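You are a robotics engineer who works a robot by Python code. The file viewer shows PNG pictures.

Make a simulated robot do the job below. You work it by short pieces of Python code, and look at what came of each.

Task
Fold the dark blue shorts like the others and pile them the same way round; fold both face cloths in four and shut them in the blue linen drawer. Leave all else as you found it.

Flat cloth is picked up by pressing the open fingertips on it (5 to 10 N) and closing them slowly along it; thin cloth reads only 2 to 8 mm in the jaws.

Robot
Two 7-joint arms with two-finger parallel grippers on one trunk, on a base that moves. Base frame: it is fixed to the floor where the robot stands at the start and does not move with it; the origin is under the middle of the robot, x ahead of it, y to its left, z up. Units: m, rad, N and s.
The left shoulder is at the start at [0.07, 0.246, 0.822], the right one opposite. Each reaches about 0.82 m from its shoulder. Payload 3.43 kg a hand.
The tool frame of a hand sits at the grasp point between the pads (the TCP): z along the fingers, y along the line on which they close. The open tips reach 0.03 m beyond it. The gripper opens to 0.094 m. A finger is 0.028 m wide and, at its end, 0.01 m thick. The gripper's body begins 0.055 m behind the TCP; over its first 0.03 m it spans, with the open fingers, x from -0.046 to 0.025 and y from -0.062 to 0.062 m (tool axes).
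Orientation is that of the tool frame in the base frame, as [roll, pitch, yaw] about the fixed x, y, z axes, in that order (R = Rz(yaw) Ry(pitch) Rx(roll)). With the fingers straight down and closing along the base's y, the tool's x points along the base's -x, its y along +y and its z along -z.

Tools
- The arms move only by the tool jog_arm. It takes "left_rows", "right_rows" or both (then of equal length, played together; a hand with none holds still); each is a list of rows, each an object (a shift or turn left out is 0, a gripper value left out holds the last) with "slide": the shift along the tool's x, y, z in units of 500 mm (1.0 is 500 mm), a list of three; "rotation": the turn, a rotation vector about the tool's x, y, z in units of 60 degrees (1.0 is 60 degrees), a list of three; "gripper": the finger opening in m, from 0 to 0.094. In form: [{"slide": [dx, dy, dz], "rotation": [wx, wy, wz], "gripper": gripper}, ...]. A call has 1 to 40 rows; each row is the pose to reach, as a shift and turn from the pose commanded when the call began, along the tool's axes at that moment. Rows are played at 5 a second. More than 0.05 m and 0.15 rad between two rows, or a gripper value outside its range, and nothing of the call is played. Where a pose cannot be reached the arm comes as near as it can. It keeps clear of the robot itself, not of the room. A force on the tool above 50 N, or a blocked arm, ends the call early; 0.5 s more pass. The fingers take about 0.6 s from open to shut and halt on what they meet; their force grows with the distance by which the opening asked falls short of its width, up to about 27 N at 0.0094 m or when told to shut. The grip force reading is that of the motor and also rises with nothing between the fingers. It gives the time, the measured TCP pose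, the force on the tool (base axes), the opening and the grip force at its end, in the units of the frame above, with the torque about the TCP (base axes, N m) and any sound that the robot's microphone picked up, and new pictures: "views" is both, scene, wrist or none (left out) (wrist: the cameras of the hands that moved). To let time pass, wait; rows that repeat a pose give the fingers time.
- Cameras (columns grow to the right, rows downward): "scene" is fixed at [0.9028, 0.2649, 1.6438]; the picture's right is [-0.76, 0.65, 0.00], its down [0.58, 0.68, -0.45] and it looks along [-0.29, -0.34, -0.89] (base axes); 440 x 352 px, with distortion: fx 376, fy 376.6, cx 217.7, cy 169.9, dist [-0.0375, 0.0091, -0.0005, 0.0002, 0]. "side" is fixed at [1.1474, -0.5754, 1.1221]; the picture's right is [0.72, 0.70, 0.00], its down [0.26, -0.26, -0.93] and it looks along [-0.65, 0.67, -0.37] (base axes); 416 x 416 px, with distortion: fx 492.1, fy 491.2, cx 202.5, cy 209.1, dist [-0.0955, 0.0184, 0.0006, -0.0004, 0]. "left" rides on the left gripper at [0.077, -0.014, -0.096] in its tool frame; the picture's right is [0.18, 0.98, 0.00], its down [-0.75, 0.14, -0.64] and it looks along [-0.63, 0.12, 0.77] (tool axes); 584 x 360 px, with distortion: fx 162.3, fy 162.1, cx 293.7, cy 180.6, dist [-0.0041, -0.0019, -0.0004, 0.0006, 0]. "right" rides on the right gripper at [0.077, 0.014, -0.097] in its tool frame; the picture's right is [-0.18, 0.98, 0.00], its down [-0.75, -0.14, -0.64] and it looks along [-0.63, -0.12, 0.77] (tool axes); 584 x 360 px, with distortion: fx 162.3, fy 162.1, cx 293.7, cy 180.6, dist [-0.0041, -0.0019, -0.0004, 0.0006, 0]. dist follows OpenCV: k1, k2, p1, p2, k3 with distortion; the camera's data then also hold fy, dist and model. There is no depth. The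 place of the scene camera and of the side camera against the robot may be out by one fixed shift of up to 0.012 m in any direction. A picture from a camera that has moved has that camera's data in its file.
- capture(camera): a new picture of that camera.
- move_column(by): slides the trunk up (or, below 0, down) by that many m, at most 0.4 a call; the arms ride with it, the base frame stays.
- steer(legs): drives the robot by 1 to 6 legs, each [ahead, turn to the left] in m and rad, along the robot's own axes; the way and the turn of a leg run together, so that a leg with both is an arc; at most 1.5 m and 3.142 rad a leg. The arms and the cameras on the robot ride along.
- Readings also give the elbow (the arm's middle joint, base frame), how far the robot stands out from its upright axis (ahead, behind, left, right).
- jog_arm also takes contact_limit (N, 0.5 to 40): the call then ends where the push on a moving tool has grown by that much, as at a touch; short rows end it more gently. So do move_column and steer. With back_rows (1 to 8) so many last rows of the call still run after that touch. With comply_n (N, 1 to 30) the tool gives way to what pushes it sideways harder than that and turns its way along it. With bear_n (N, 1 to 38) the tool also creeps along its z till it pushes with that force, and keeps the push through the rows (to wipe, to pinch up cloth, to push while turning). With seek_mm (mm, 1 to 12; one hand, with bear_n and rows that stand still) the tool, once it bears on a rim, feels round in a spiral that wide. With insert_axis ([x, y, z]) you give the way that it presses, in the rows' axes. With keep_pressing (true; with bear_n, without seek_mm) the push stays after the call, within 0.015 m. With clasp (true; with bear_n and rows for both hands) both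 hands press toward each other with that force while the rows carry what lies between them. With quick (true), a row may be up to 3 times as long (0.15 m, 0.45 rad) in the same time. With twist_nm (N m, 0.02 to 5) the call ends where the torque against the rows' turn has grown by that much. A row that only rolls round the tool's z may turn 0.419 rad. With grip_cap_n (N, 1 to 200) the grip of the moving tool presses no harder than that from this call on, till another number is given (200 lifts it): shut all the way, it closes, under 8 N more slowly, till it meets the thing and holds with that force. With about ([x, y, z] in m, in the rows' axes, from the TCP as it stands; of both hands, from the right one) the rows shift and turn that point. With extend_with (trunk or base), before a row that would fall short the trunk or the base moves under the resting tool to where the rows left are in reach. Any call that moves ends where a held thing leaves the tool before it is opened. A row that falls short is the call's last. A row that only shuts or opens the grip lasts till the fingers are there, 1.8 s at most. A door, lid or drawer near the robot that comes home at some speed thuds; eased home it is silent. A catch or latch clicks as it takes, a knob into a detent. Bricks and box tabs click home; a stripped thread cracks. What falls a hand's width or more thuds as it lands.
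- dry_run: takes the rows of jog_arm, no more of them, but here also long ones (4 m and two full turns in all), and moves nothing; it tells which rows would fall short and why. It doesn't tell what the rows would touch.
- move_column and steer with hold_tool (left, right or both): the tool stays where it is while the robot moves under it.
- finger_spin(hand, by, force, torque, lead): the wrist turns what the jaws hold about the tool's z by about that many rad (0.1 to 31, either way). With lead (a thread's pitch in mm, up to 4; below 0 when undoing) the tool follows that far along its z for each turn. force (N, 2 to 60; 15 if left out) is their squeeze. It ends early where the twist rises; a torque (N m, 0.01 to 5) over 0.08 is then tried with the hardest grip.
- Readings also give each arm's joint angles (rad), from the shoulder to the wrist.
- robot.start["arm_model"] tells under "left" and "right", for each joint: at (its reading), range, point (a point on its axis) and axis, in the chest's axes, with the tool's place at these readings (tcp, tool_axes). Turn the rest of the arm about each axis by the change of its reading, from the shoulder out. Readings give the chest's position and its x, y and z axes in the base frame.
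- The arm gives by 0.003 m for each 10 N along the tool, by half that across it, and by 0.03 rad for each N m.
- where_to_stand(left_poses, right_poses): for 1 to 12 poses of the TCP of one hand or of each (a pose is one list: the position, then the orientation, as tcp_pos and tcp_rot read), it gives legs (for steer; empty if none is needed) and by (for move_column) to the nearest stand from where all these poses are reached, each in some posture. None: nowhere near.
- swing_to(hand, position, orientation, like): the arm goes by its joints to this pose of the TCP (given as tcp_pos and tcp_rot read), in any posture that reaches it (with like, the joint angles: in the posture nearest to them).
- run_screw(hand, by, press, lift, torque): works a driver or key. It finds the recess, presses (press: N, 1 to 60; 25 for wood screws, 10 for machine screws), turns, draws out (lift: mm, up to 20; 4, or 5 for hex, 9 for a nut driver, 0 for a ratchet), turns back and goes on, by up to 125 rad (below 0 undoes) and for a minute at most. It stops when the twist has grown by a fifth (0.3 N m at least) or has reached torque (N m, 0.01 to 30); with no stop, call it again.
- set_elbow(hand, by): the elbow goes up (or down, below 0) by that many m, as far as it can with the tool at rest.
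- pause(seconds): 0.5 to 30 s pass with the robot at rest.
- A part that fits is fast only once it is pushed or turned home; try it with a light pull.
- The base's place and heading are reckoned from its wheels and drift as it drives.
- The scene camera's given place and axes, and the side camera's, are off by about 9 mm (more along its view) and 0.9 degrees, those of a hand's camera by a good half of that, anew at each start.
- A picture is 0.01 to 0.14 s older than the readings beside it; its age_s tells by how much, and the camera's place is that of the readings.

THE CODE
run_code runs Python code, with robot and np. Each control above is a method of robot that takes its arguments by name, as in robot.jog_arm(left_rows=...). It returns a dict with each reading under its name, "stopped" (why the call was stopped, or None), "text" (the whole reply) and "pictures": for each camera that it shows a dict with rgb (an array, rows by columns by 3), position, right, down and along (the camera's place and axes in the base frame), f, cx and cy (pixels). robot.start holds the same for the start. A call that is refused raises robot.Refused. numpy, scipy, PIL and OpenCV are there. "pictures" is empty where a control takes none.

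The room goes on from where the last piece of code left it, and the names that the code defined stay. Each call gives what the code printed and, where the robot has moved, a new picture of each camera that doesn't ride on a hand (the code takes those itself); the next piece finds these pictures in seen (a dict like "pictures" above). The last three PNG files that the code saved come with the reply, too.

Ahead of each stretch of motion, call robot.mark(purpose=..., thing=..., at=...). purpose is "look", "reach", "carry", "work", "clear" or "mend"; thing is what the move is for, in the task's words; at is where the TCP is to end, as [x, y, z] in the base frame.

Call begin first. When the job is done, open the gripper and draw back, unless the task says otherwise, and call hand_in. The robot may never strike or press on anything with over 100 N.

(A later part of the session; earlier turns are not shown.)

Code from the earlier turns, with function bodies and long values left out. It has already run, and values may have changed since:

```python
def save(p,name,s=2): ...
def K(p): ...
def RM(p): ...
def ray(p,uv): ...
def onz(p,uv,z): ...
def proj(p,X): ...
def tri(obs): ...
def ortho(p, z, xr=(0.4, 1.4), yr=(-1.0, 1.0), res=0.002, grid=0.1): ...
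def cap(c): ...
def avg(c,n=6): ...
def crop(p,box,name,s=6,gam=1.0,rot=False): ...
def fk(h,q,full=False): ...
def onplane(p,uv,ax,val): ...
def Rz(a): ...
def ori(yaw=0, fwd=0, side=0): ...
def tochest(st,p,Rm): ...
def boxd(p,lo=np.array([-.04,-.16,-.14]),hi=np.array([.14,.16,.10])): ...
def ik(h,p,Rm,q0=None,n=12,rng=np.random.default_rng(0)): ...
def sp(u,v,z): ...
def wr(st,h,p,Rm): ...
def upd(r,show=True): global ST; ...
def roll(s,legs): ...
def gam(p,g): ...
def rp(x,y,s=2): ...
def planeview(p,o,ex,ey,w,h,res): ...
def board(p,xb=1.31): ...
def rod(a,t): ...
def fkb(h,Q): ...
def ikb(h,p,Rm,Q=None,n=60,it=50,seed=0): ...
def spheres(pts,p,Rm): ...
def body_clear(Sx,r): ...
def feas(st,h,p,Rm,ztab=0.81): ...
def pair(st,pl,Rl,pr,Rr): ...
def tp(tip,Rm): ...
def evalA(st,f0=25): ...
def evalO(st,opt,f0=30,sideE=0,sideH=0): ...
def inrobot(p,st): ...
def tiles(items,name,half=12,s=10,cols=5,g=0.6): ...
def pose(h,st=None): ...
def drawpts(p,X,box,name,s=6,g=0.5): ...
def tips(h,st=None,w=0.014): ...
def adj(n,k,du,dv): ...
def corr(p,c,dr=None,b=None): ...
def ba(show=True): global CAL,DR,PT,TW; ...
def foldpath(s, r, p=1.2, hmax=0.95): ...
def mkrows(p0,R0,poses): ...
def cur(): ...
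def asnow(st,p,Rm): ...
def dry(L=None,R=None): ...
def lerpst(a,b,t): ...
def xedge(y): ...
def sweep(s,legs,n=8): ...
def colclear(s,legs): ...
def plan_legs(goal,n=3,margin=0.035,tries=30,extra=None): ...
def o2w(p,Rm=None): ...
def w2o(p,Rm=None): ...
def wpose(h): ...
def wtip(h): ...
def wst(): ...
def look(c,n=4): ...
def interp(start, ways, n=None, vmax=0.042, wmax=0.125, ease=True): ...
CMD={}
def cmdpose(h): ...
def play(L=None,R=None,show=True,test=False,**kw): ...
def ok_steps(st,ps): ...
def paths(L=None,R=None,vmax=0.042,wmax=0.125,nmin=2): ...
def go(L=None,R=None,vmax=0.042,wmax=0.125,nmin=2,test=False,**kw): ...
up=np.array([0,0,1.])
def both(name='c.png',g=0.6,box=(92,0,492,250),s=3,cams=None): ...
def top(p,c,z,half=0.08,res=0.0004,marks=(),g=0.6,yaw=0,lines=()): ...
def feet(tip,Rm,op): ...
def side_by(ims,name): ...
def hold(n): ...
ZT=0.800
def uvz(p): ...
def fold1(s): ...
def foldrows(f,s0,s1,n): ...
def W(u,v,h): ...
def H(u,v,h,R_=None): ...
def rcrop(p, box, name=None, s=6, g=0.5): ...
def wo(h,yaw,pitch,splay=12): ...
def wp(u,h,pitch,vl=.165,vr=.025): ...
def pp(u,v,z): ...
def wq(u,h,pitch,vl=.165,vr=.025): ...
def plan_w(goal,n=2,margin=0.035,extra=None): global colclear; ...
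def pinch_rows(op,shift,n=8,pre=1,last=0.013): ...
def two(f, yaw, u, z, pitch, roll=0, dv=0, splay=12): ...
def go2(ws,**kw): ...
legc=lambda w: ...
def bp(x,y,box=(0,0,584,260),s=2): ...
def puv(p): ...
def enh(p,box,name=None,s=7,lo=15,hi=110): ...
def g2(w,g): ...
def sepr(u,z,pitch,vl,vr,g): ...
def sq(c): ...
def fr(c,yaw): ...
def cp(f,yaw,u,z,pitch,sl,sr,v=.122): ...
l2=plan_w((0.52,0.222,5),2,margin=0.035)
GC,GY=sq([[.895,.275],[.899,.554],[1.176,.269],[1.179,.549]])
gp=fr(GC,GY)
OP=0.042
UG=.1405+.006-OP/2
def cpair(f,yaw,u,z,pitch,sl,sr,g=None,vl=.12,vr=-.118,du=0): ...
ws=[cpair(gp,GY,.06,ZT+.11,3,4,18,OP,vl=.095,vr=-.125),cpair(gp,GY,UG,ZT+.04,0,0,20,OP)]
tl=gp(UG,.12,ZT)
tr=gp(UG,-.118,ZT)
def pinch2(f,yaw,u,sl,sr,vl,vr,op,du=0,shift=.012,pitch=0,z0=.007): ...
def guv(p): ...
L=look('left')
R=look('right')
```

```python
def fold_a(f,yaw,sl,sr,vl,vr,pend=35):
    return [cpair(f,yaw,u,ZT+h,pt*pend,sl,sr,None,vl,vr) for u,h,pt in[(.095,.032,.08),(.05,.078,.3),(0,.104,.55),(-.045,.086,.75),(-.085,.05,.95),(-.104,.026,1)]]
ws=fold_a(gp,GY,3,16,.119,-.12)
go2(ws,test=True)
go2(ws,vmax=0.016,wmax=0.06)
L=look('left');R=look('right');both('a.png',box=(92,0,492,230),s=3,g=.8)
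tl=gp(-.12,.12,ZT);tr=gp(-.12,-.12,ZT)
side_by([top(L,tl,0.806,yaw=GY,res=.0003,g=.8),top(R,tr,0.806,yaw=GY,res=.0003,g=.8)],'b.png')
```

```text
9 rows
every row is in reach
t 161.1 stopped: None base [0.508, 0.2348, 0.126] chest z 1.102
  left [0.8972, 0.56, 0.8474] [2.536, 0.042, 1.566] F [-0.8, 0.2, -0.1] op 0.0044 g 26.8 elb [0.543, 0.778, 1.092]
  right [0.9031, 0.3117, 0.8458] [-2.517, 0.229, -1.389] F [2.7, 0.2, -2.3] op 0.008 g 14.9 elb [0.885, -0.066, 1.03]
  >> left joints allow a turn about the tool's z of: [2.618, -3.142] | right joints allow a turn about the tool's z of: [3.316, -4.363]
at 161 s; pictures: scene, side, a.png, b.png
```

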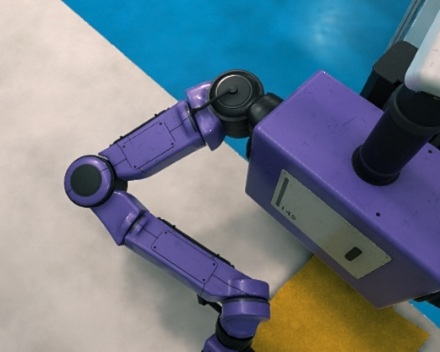

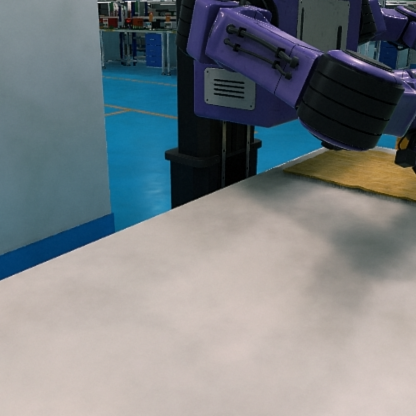

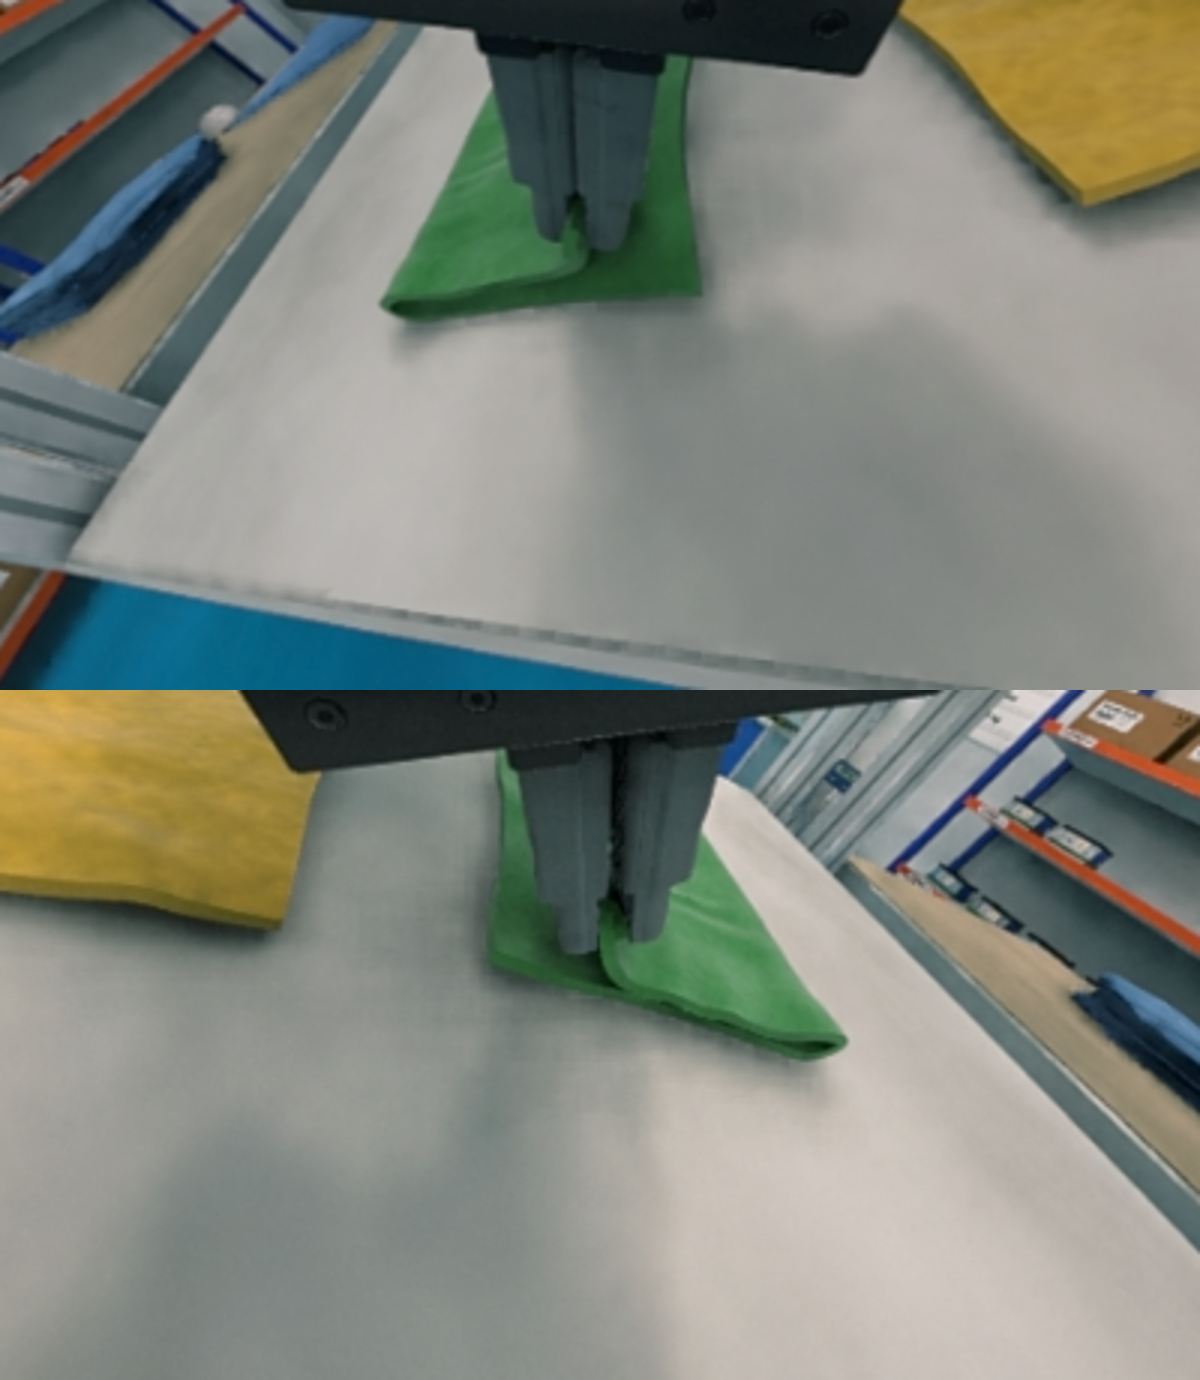

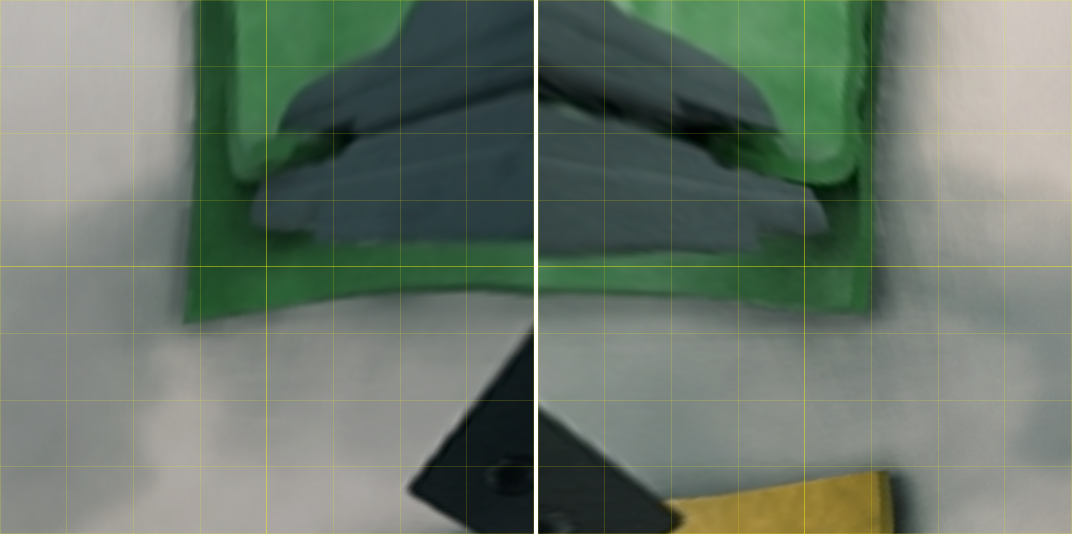

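```python
def release_a(f,yaw,sl,sr,vl,vr,u0,pend=35):
    return [cpair(f,yaw,u0+du,ZT+h,pt,sl,sr,g,vl,vr) for du,h,pt,g in[(-.003,.025,pend*.9,.02),(-.022,.023,pend*.6,.024),(-.052,.021,pend*.3,.026)]]
ws=release_a(gp,GY,3,14,.12,-.12,-.102)
Rv=ori(GY,0)
lw=[(tp(gp(-.15,.125,ZT+.065),wo('left',GY+15,5,3)),wo('left',GY+15,5,3),.035),(tp(gp(-.075,.12,ZT+.085),Rv),Rv,.046)]
Ro=wo('right',GY,0,14);rw=[(tp(gp(-.15,-.135,ZT+.065),Ro),Ro,.035),(tp(gp(-.08,-.25,ZT+.16),Ro),Ro,.046)]
go([w[0] for w in ws]+lw,[w[1] for w in ws]+rw,test=True)
robot.mark(purpose='clear',thing='green face cloth',at=[float(v) for v in w2o(lw[0][0])])
go2(ws,vmax=0.007,wmax=0.06,show=False)
robot.mark(purpose='reach',thing='green face cloth',at=[float(v) for v in w2o(gp(-.07,.125,ZT+.033))])
go(lw,rw)
L=look('left');R=look('right');both('a.png',box=(0,0,584,260),s=2,g=.8)
side_by([top(p,gp(-.07,0,0),0.81,half=.18,yaw=GY,res=.0006,g=.8) for p in(L,R)],'b.png')
```

```text
21 rows
every row is in reach
t 167.2 stopped: None base [0.508, 0.2348, 0.126] chest z 1.1012
  left [0.9442, 0.5609, 0.9116] [3.14, -0.004, -3.122] F [0.1, -0.7, 0.2] op 0.0458 g 0.1 elb [0.672, 0.737, 1.185]
  right [0.9466, 0.1841, 0.9852] [3.133, 0.241, -1.553] F [0.8, 0.5, -0.4] op 0.0458 g 0.0 elb [0.845, -0.174, 1.104]
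  >> left joints allow a turn about the tool's z of: [4.363, -3.316] | right joints allow a turn about the tool's z of: [4.363, -4.014]
at 167 s; pictures: scene, side, a.png, b.png
```

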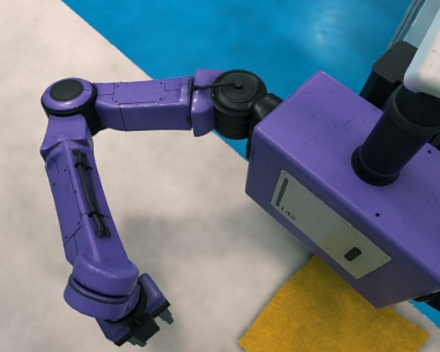

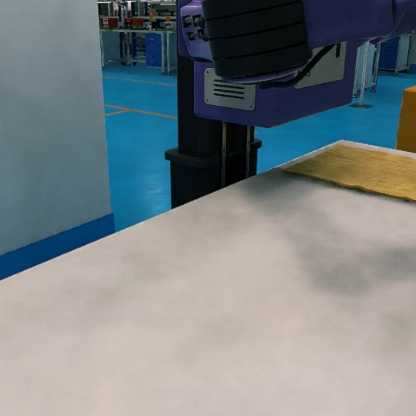

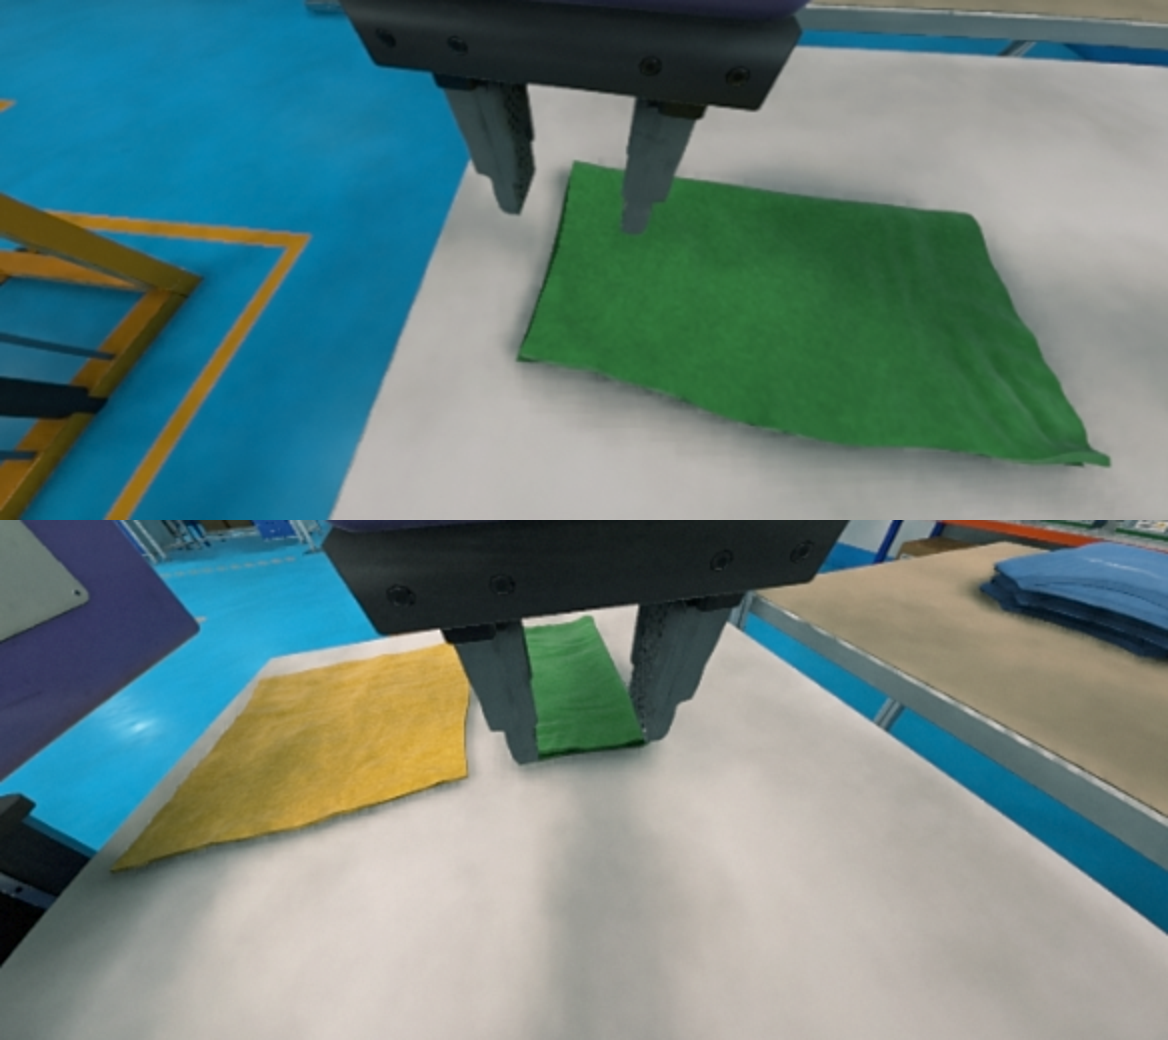

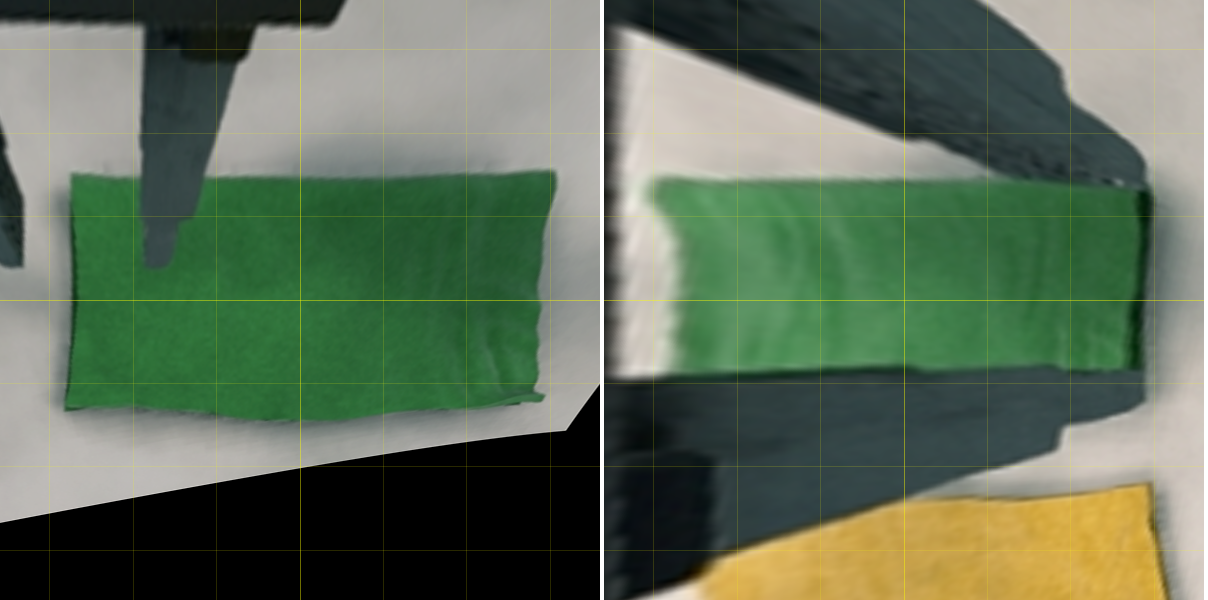

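```python
rcrop(L,(960,560,1160,700),'b.png',8,g=.8)
OP=0.046
def pinch1(h,tip,Rm,op,shift,z0=.010,n=6,bear=7):
    g=np.array(tip)-Rm[:,2]*z0;w=[(tp(g,Rm),Rm,op)]
    go(w if h=='left' else None,w if h=='right' else None,vmax=0.016,contact_limit=6,show=False)
    r=upd(robot.jog_arm(**{h+'_rows':pinch_rows(op,shift,n=n,pre=5)},bear_n=bear));CMD.clear();return r
Rv=ori(GY,0,-4)
print(Rv[:,1])
tl=gp(-.073,.137+.006-OP/2,ZT+.002)
w=[(tp(tl+up*.03,Rv),Rv,OP)];go(w,show=False)
robot.mark(purpose='work',thing='green face cloth',at=[float(v) for v in w2o(gp(-.073,-.105,ZT+.055))])
pinch1('left',tl,Rv,OP,-.015)
print(guv(wtip('left')))
L=look('left');both('a.png',box=(142,40,442,210),s=4,g=.8,cams=[L])
```

```text
[ 0.0160237   0.99743535 -0.06975647]
t 172.2 stopped: None base [0.508, 0.2348, 0.126] chest z 1.1021
  left [0.9458, 0.5478, 0.8377] [-3.072, 0.005, -3.122] F [-0.9, 0.7, 7.8] op 0.0076 g 25.5 elb [0.69, 0.735, 1.158]
  right [0.946, 0.1838, 0.9853] [3.133, 0.241, -1.553] F [1.5, -0.2, -0.5] op 0.0458 g 0.0 elb [0.846, -0.174, 1.104]
  >> left joints allow a turn about the tool's z of: [4.189, -3.491]
[-0.07267679  0.1048511   0.80777299]
at 172 s; pictures: scene, side, b.png, a.png
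```

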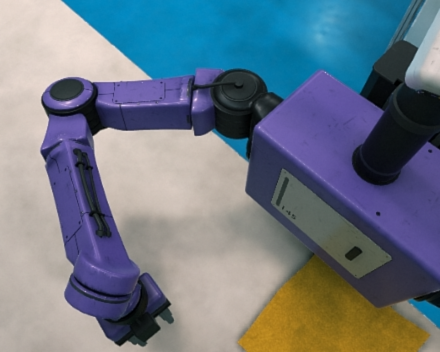

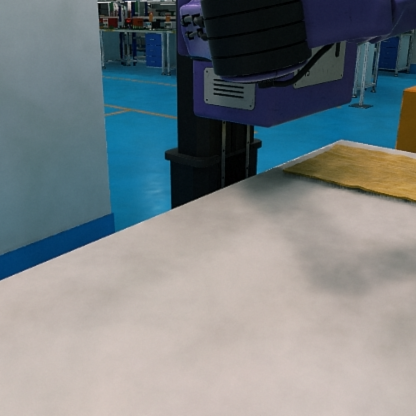

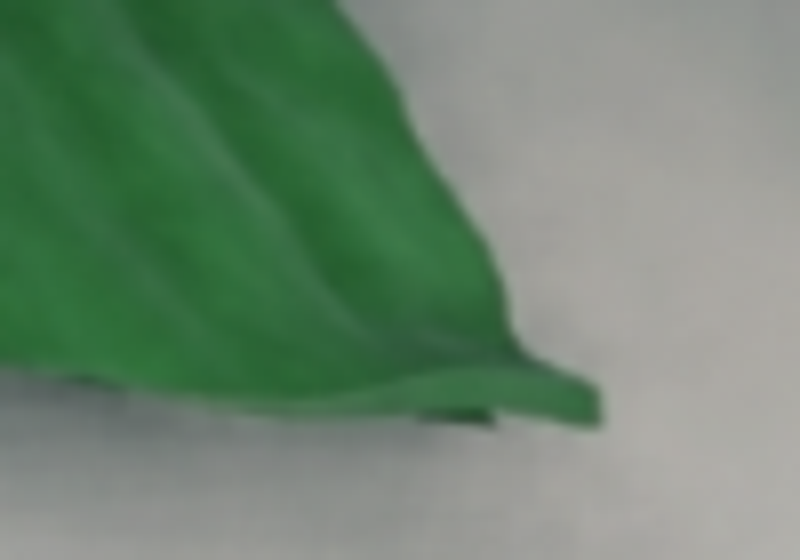

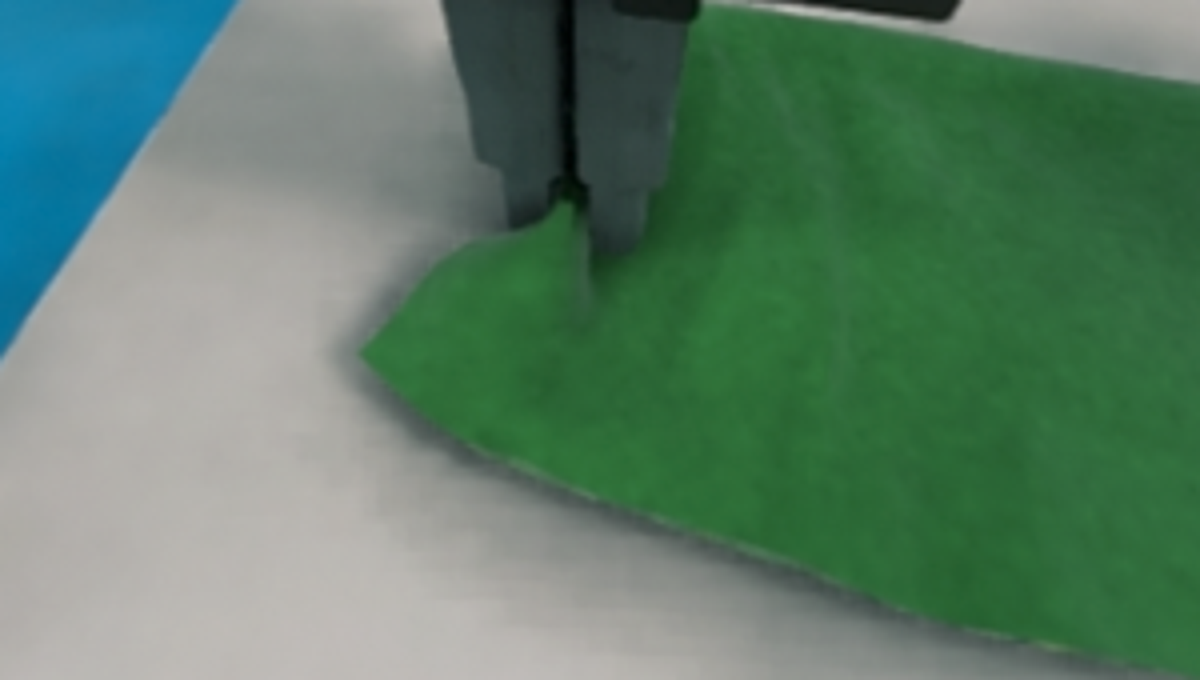

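```python
def P1h(f,yaw,u,v,h,side,g=None,fwd=0): Rm=ori(yaw,fwd,side);return (tp(f(u,v,ZT+h),Rm),Rm,g)
U2=-.073
lw=[P1h(gp,GY,U2,.09,.036,2),P1h(gp,GY,U2,.048,.078,14),P1h(gp,GY,U2,-.002,.104,26),P1h(gp,GY,U2,-.04,.092,32)]
Ro=wo('right',GY-25,0,8);rw=[(tp(gp(-.16,-.47,ZT+.16),Ro),Ro)]
go(lw+[P1h(gp,GY,U2,-.105,.03,38),P1h(gp,GY,U2,-.16,.028,12)],rw,test=True)
go(lw,rw,vmax=0.02,wmax=0.07)
L=look('left');R=look('right');both('a.png',box=(92,0,492,230),s=3,g=.8)
```

```text
17 rows
every row is in reach
t 175.5 stopped: None base [0.508, 0.2348, 0.126] chest z 1.102
  left [0.9491, 0.385, 0.9142] [2.581, -0.004, -3.119] F [2.0, -2.1, -0.1] op 0.0072 g 25.1 elb [0.796, 0.522, 1.254]
  right [0.8693, -0.0342, 0.9889] [3.142, 0.143, -1.988] F [1.1, -0.2, -0.3] op 0.0458 g 0.1 elb [0.627, -0.293, 1.107]
  >> left joints allow a turn about the tool's z of: [5.411, -1.571] | right joints allow a turn about the tool's z of: [2.618, -3.316]
at 176 s; pictures: scene, side, a.png
```

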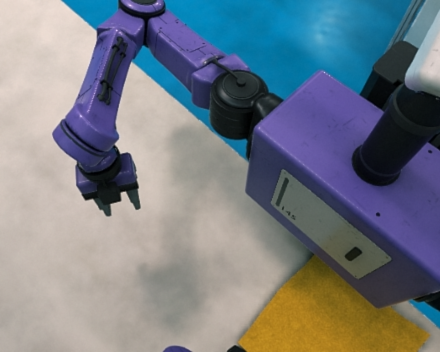

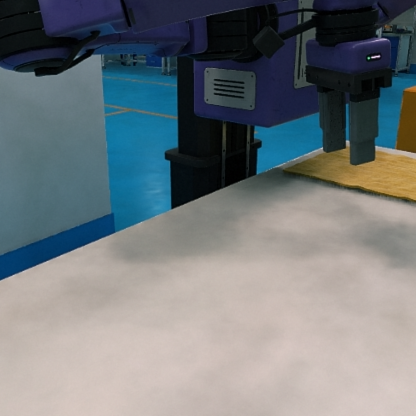

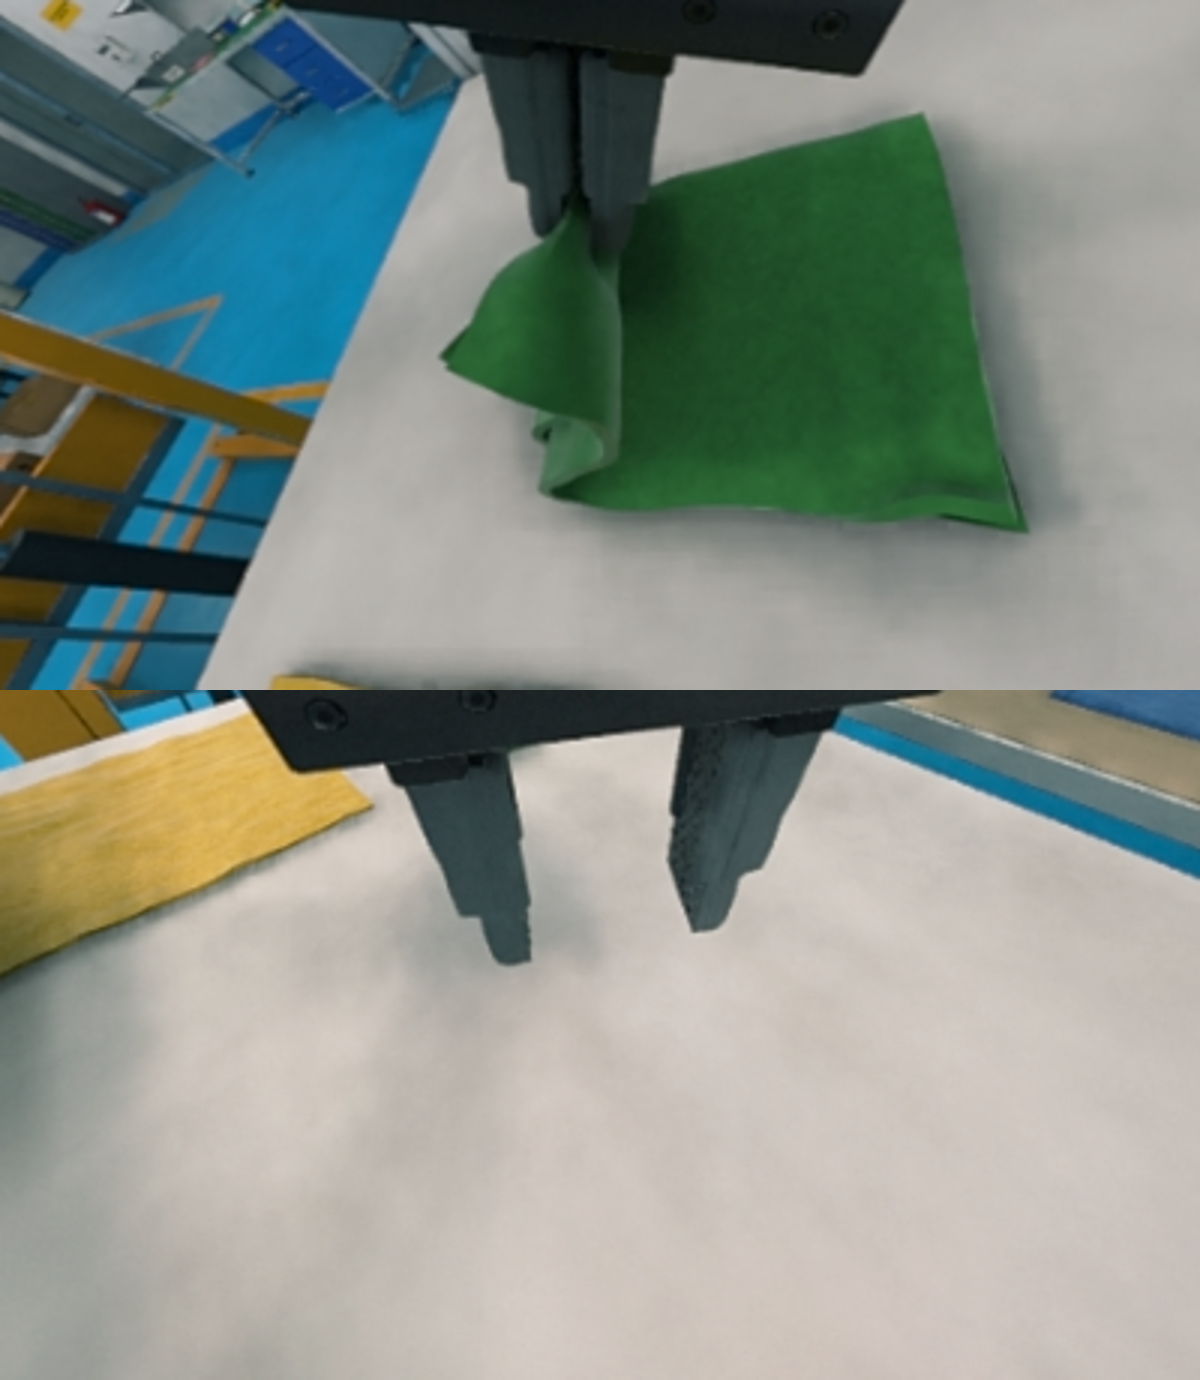

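```python
for sd in(55,65,75,85,95):
    print(sd,end=': ');go([P1h(gp,GY,U2,-.045,.09,sd)],test=True)
rcrop(L,(440,380,900,640),'a.png',5,g=.7)
```

```text
55: 4 rows
every row is in reach
65: 6 rows
every row is in reach
75: 8 rows
every row is in reach
85: 10 rows
left hand would fall short: row 9, 10 (row 9: joint 2 at its end (1 is at the shoulder); short by 0.002 m and 0.07 rad; no clear posture reaches the last pose from here; it does with the tool turned by [-0.262, 0.0, 0.0] rad about the base axes; with extend_with the robot looks for a place from which the rows are in reach)
95: 11 rows
left hand would fall short: row 8, 9, 10, 11 (row 8: joint 2, 6 at its end (1 is at the shoulder); short by 0.002 m and 0.052 rad; no clear posture reaches the last pose from here; it does with the tool turned by [-0.524, -0.017, 0.0] rad about the base axes; with extend_with the robot looks for a place from which the rows are in reach)
at 176 s; pictures: scene, side, a.png
```

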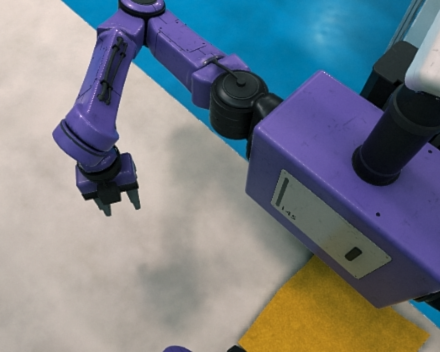

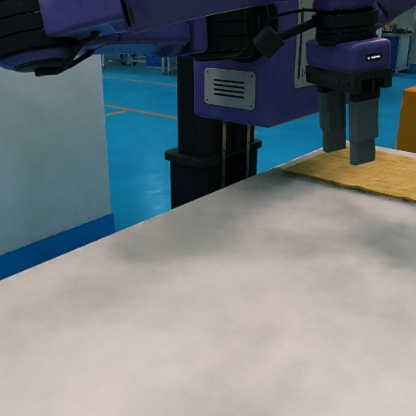

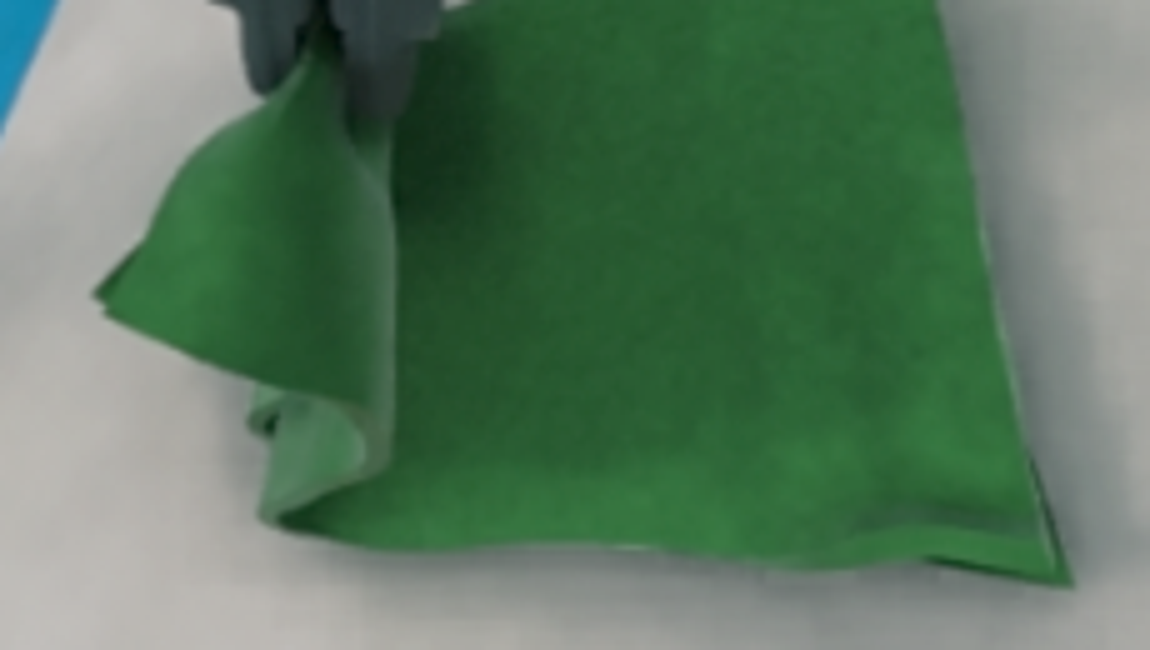

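```python
lw=[P1h(gp,GY,U2,-.052,.086,78)]
go(lw,test=True)
go(lw,wmax=0.12)
L=look('left');both('a.png',box=(92,0,492,230),s=3,g=.7,cams=[L])
```

```text
8 rows
left hand would fall short: row 8 (row 8: the arm would meet the robot's body; short by 0.002 m and 0.052 rad; no clear posture reaches the last pose from here; it does with the tool turned by [-0.262, 0.0, 0.0] rad about the base axes; with extend_with the robot looks for a place from which the rows are in reach)
t 178.1 stopped: None base [0.508, 0.2348, 0.126] chest z 1.1016
  left [0.9501, 0.3613, 0.8908] [1.836, -0.005, -3.121] F [3.0, -4.5, 0.5] op 0.0068 g 24.0 elb [0.818, 0.392, 1.162]
  right [0.8692, -0.0348, 0.9887] [3.142, 0.143, -1.988] F [1.2, -0.4, -0.4] op 0.0458 g 0.0 elb [0.627, -0.293, 1.107]
  >> left hand out of reach, approached as far as the arm can: row 8 (row 8: the arm would meet the robot's body; short by 0.002 m and 0.052 rad) | left joints allow a turn about the tool's z of: [5.411, 0.0]
at 178 s; pictures: scene, side, a.png
```

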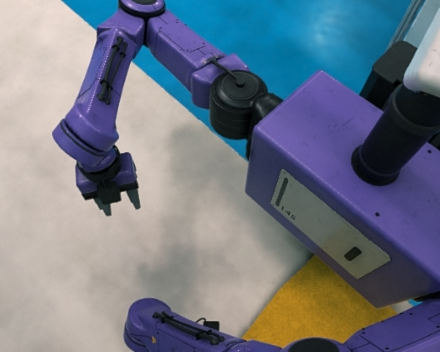

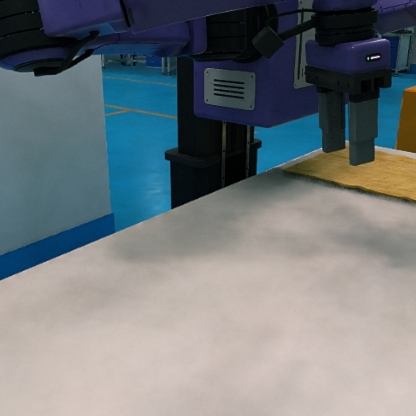

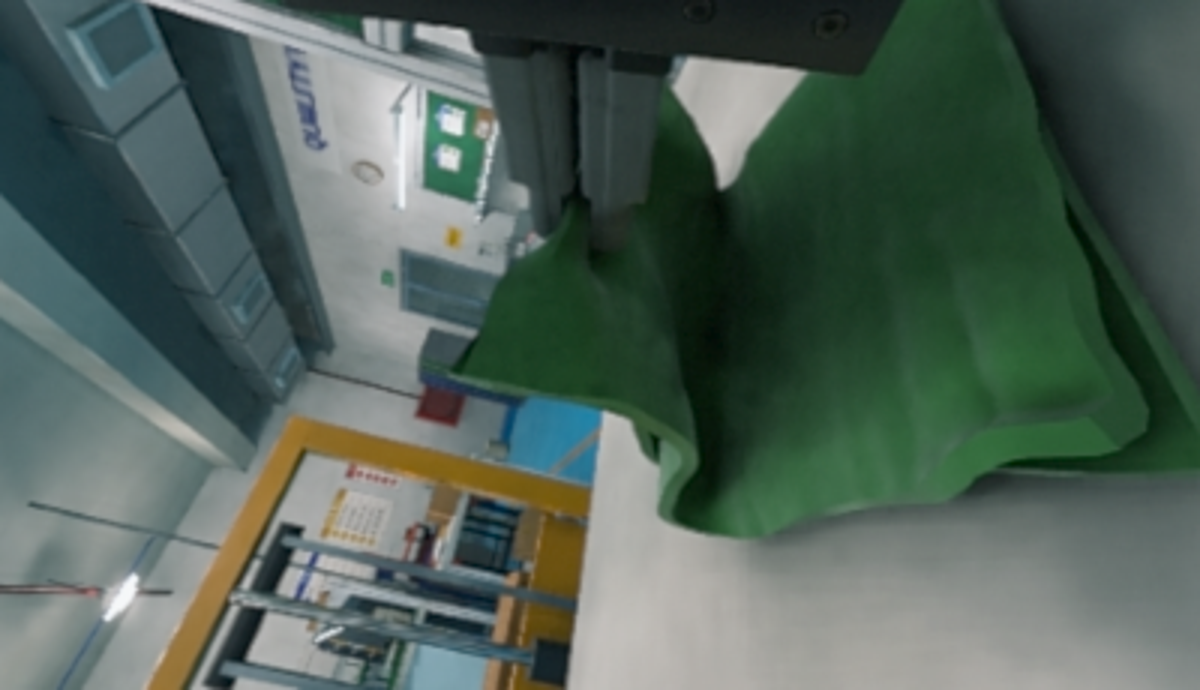

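```python
print(guv(wtip('left')))
for s1,s2 in((68,62),(64,56),(60,50)):
    print(s1,s2,end=': ');go([P1h(gp,GY,U2,-.08,.062,s1),P1h(gp,GY,U2,-.10,.04,s2),P1h(gp,GY,U2,-.125,.036,s2-12),P1h(gp,GY,U2,-.16,.036,s2-30)],test=True)
top(L,gp(-.07,-.05,0),0.81,half=.14,yaw=GY,res=.0005,g=.7).save('a.png')
```

```text
[-0.07224601 -0.05066012  0.88293692]
68 62: 8 rows
every row is in reach
64 56: 9 rows
every row is in reach
60 50: 10 rows
every row is in reach
at 178 s; pictures: scene, side, a.png
```

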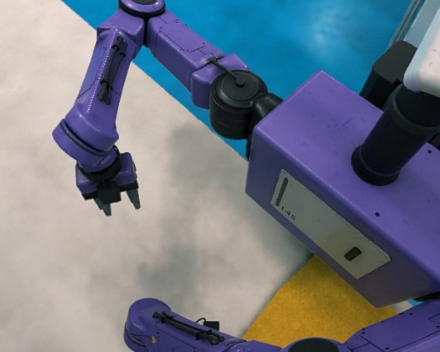

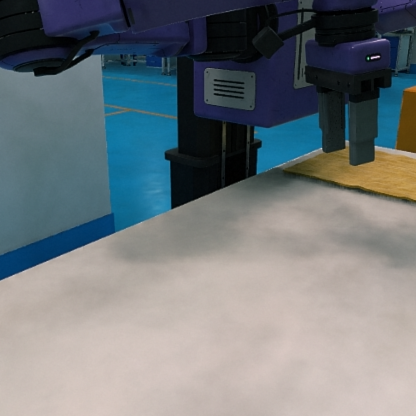

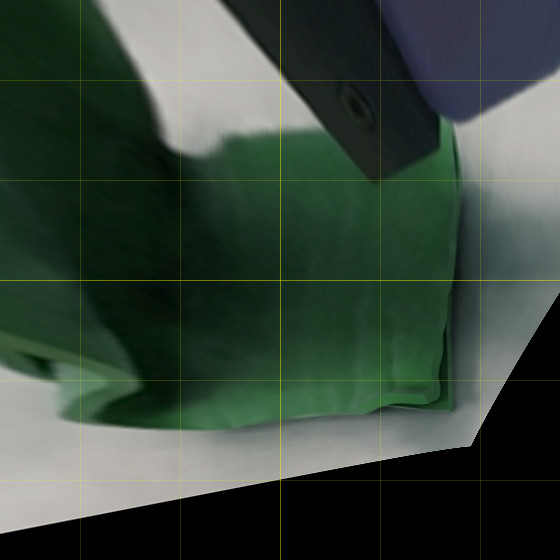

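```python
go([P1h(gp,GY,U2,-.076,.064,68),P1h(gp,GY,U2,-.095,.042,62)],vmax=0.012,wmax=0.06)
L=look('left');both('b.png',box=(92,0,492,230),s=3,g=.7,cams=[L])
robot.mark(purpose='clear',thing='green face cloth',at=[float(v) for v in w2o(gp(-.07,-.1,ZT+.13))])
go([P1h(gp,GY,U2,-.098,.04,60,.018),P1h(gp,GY,U2,-.122,.036,50,.022),P1h(gp,GY,U2,-.158,.034,32,.024)],vmax=0.008,wmax=0.08,show=False)
go([P1h(gp,GY,U2,-.165,.07,15,.035),P1h(gp,GY,U2+.01,-.09,.12,0,.05)])
L=look('left');both('a.png',box=(92,0,492,230),s=3,g=.7,cams=[L])
top(L,gp(-.07,-.07,0),0.815,half=.12,yaw=GY,res=.0004,g=.7).save('c.png')
```

```text
t 179.8 stopped: None base [0.508, 0.2348, 0.126] chest z 1.1018
  left [0.95, 0.3195, 0.8558] [2.052, 0.002, -3.117] F [2.4, -3.5, 1.0] op 0.0068 g 23.8 elb [0.827, 0.402, 1.128]
  right [0.8692, -0.0346, 0.9887] [3.142, 0.143, -1.988] F [1.3, -0.1, -0.5] op 0.0458 g 0.0 elb [0.627, -0.293, 1.107]
  >> left joints allow a turn about the tool's z of: [5.411, -0.349]
t 183.7 stopped: None base [0.508, 0.2348, 0.126] chest z 1.1043
  left [0.9593, 0.3517, 0.9502] [3.142, 0.0, -3.124] F [0.8, -0.5, -0.6] op 0.0498 g 0.2 elb [0.796, 0.6409, 1.089]
  right [0.8692, -0.0348, 0.9886] [-3.142, 0.145, -1.988] F [1.1, 0.0, -0.1] op 0.0458 g 0.1 elb [0.626, -0.293, 1.11]
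  >> left joints allow a turn about the tool's z of: [5.411, -2.443]
at 184 s; pictures: scene, side, b.png, a.png, c.png
```

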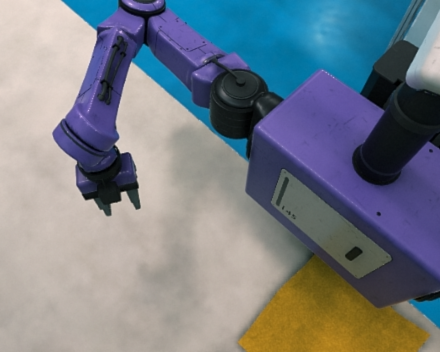

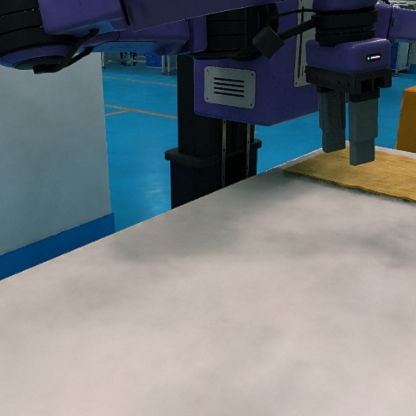

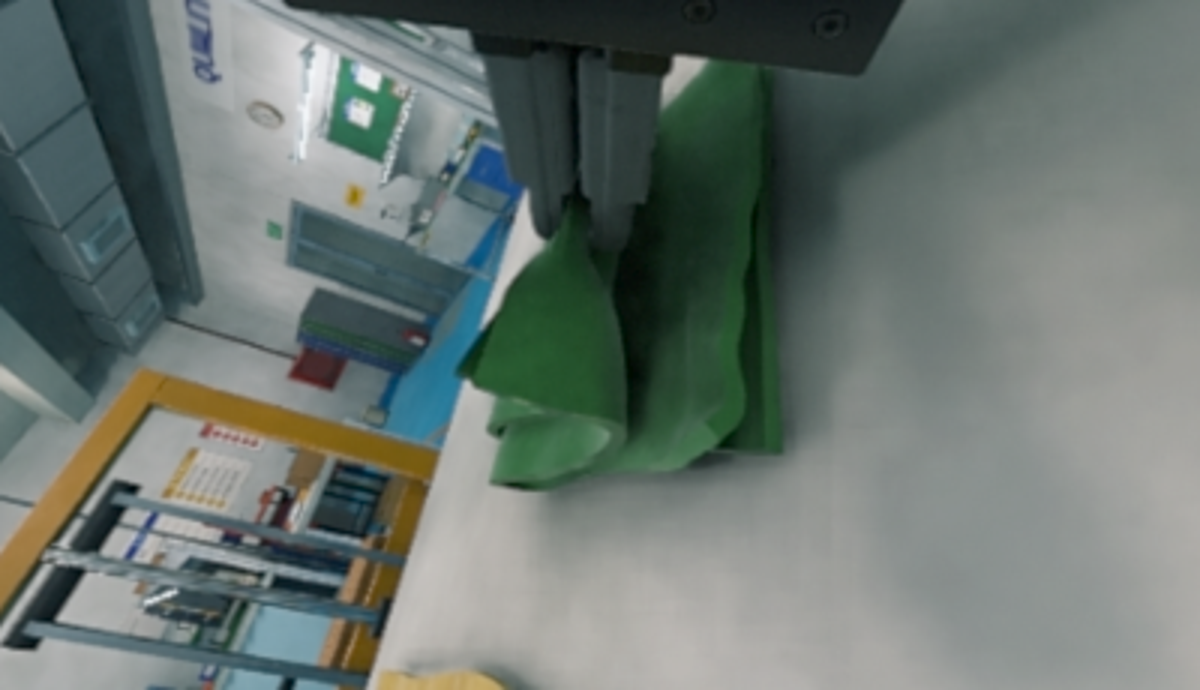

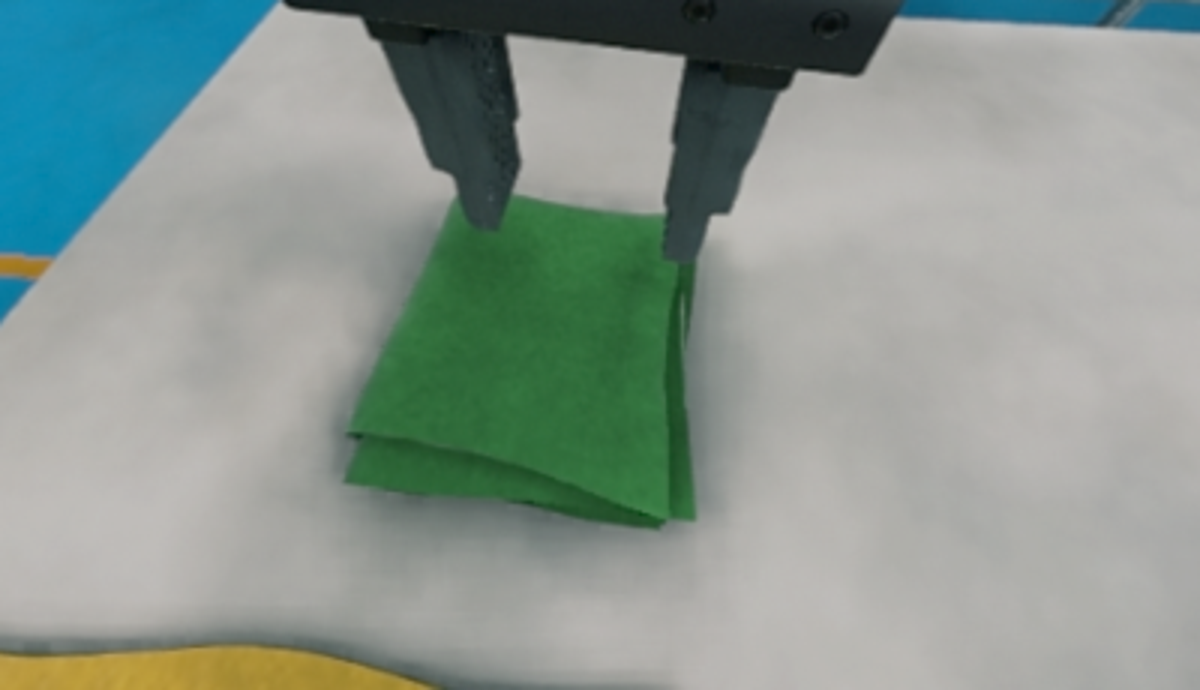

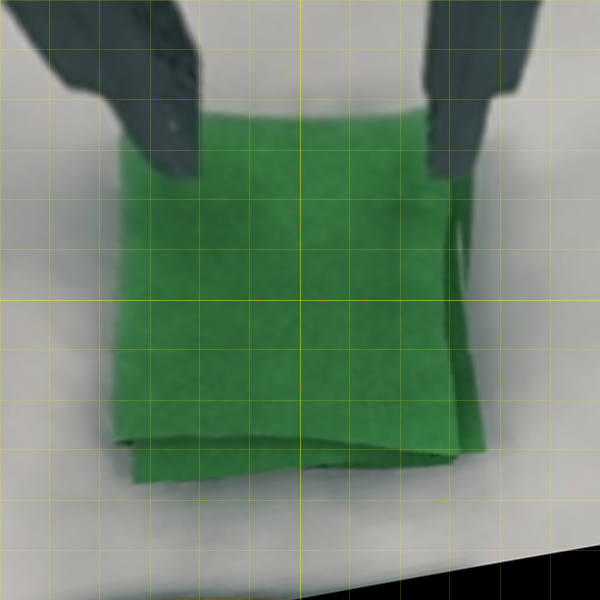

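```python
YC,YY=sq([[.575,.244],[.543,.522],[.854,.272],[.822,.553]]);yp=fr(YC,YY)
def one(st,h,w):
    a=feas(st,h,w[0],w[1]);return None if a is None else round(float(a[3].max()),3)
print('calib',[one(wst(),'left',P1h(gp,GY,U2,-.052,.086,s)) for s in(70,75,78,85)])
def evalY(st,sl=12,sr=18,pend=30):
    o=[]
    for u,h,pt in[(.125,.003,0),(0,.104,.55),(-.104,.026,1),(-.154,.021,.3)]:
        w=cpair(yp,YY,u,ZT+h,pt*pend,sl if u<.1 else 3,sr);o.append(pair(st,*w[0][:2],*w[1][:2]))
    o+=[one(st,'left',P1h(yp,YY,-.073,*a)) for a in[(.12,.004,-4),(-.052,.086,72),(-.095,.042,62),(-.158,.034,32)]]
    o.append(one(st,'right',P1h(gp,GY,-.07,-.12,.008,0,None,35)))
    return o
for z in(1.10,1.18):
  for hd in(-4,2,8):
    for x,y in[(0.22,0.16),(0.22,0.22),(0.26,0.16),(0.26,0.22)]:
        print((x,y,hd,z),evalY((x,y,hd,z),sl=22))
```

```text
calib [0.023, 0.014, None, None]
(0.22, 0.16, -4, 1.1) ['R', 0.066, 0.074, 0.075, 0.163, 0.056, 0.062, 0.087, None]
(0.22, 0.22, -4, 1.1) ['R', 0.087, 'L', 'L', 0.163, 0.033, 0.039, 0.065, None]
(0.26, 0.16, -4, 1.1) [0.012, 0.069, 'L', 'L', 0.163, 0.059, 0.065, 0.089, None]
(0.26, 0.22, -4, 1.1) [0.044, 0.09, 'L', 'L', 0.163, 0.035, 0.042, 0.067, None]
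(0.22, 0.16, 2, 1.1) ['R', 0.081, 0.085, 0.088, 0.163, 0.04, 0.046, 0.071, None]
(0.22, 0.22, 2, 1.1) [0.051, 0.102, 'L', 'L', 0.163, 0.016, 0.022, 0.048, None]
(0.26, 0.16, 2, 1.1) [0.043, 0.083, 'L', 'L', 0.163, 0.043, 0.049, 0.074, None]
(0.26, 0.22, 2, 1.1) [0.068, 0.105, 'L', 'L', 0.163, 0.019, 0.025, 0.052, 0.037]
(0.22, 0.16, 8, 1.1) [0.051, 0.097, 0.098, 0.1, 0.163, 0.025, 0.03, 0.055, None]
(0.22, 0.22, 8, 1.1) [0.077, 0.118, 0.095, 0.114, 0.162, None, None, 0.031, 0.046]
(0.26, 0.16, 8, 1.1) [0.067, 0.098, 0.063, 0.085, 0.163, 0.028, 0.034, 0.059, 0.032]
(0.26, 0.22, 8, 1.1) [0.089, 0.118, 'L', 'L', 0.163, None, None, 0.036, 0.063]
(0.22, 0.16, -4, 1.18) ['R', 0.064, 0.069, 0.07, 0.163, 0.06, 0.06, 0.081, None]
(0.22, 0.22, -4, 1.18) ['R', 0.086, 0.094, 0.094, 0.163, 0.036, 0.036, 0.059, None]
(0.26, 0.16, -4, 1.18) ['R', 0.068, 0.064, 0.068, 0.163, 0.062, 0.063, 0.084, None]
(0.26, 0.22, -4, 1.18) [0.03, 0.09, 'L', 'L', 0.163, 0.039, 0.039, 0.061, None]
(0.22, 0.16, 2, 1.18) ['R', 0.081, 0.082, 0.084, 0.163, 0.043, 0.043, 0.065, None]
(0.22, 0.22, 2, 1.18) [0.032, 0.101, 0.104, 0.107, 0.163, 0.02, 0.018, 0.041, None]
(0.26, 0.16, 2, 1.18) [0.028, 0.083, 0.067, 0.079, 0.166, 0.046, 0.047, 0.069, None]
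(0.26, 0.22, 2, 1.18) [0.058, 0.104, 'L', 'L', 0.163, 0.023, 0.022, 0.045, 0.014]
(0.22, 0.16, 8, 1.18) [0.031, 0.097, 0.094, 0.091, 0.163, 0.027, 0.026, 0.048, None]
(0.22, 0.22, 8, 1.18) [0.065, 0.117, 0.098, 0.11, 0.158, None, None, 0.024, None]
(0.26, 0.16, 8, 1.18) [0.057, 0.098, 0.068, 0.086, 0.163, 0.031, 0.031, 0.053, None]
(0.26, 0.22, 8, 1.18) [0.081, 0.119, 0.06, 0.077, 0.163, None, None, 0.029, 0.05]
at 184 s; pictures: none, as the robot has not moved
```

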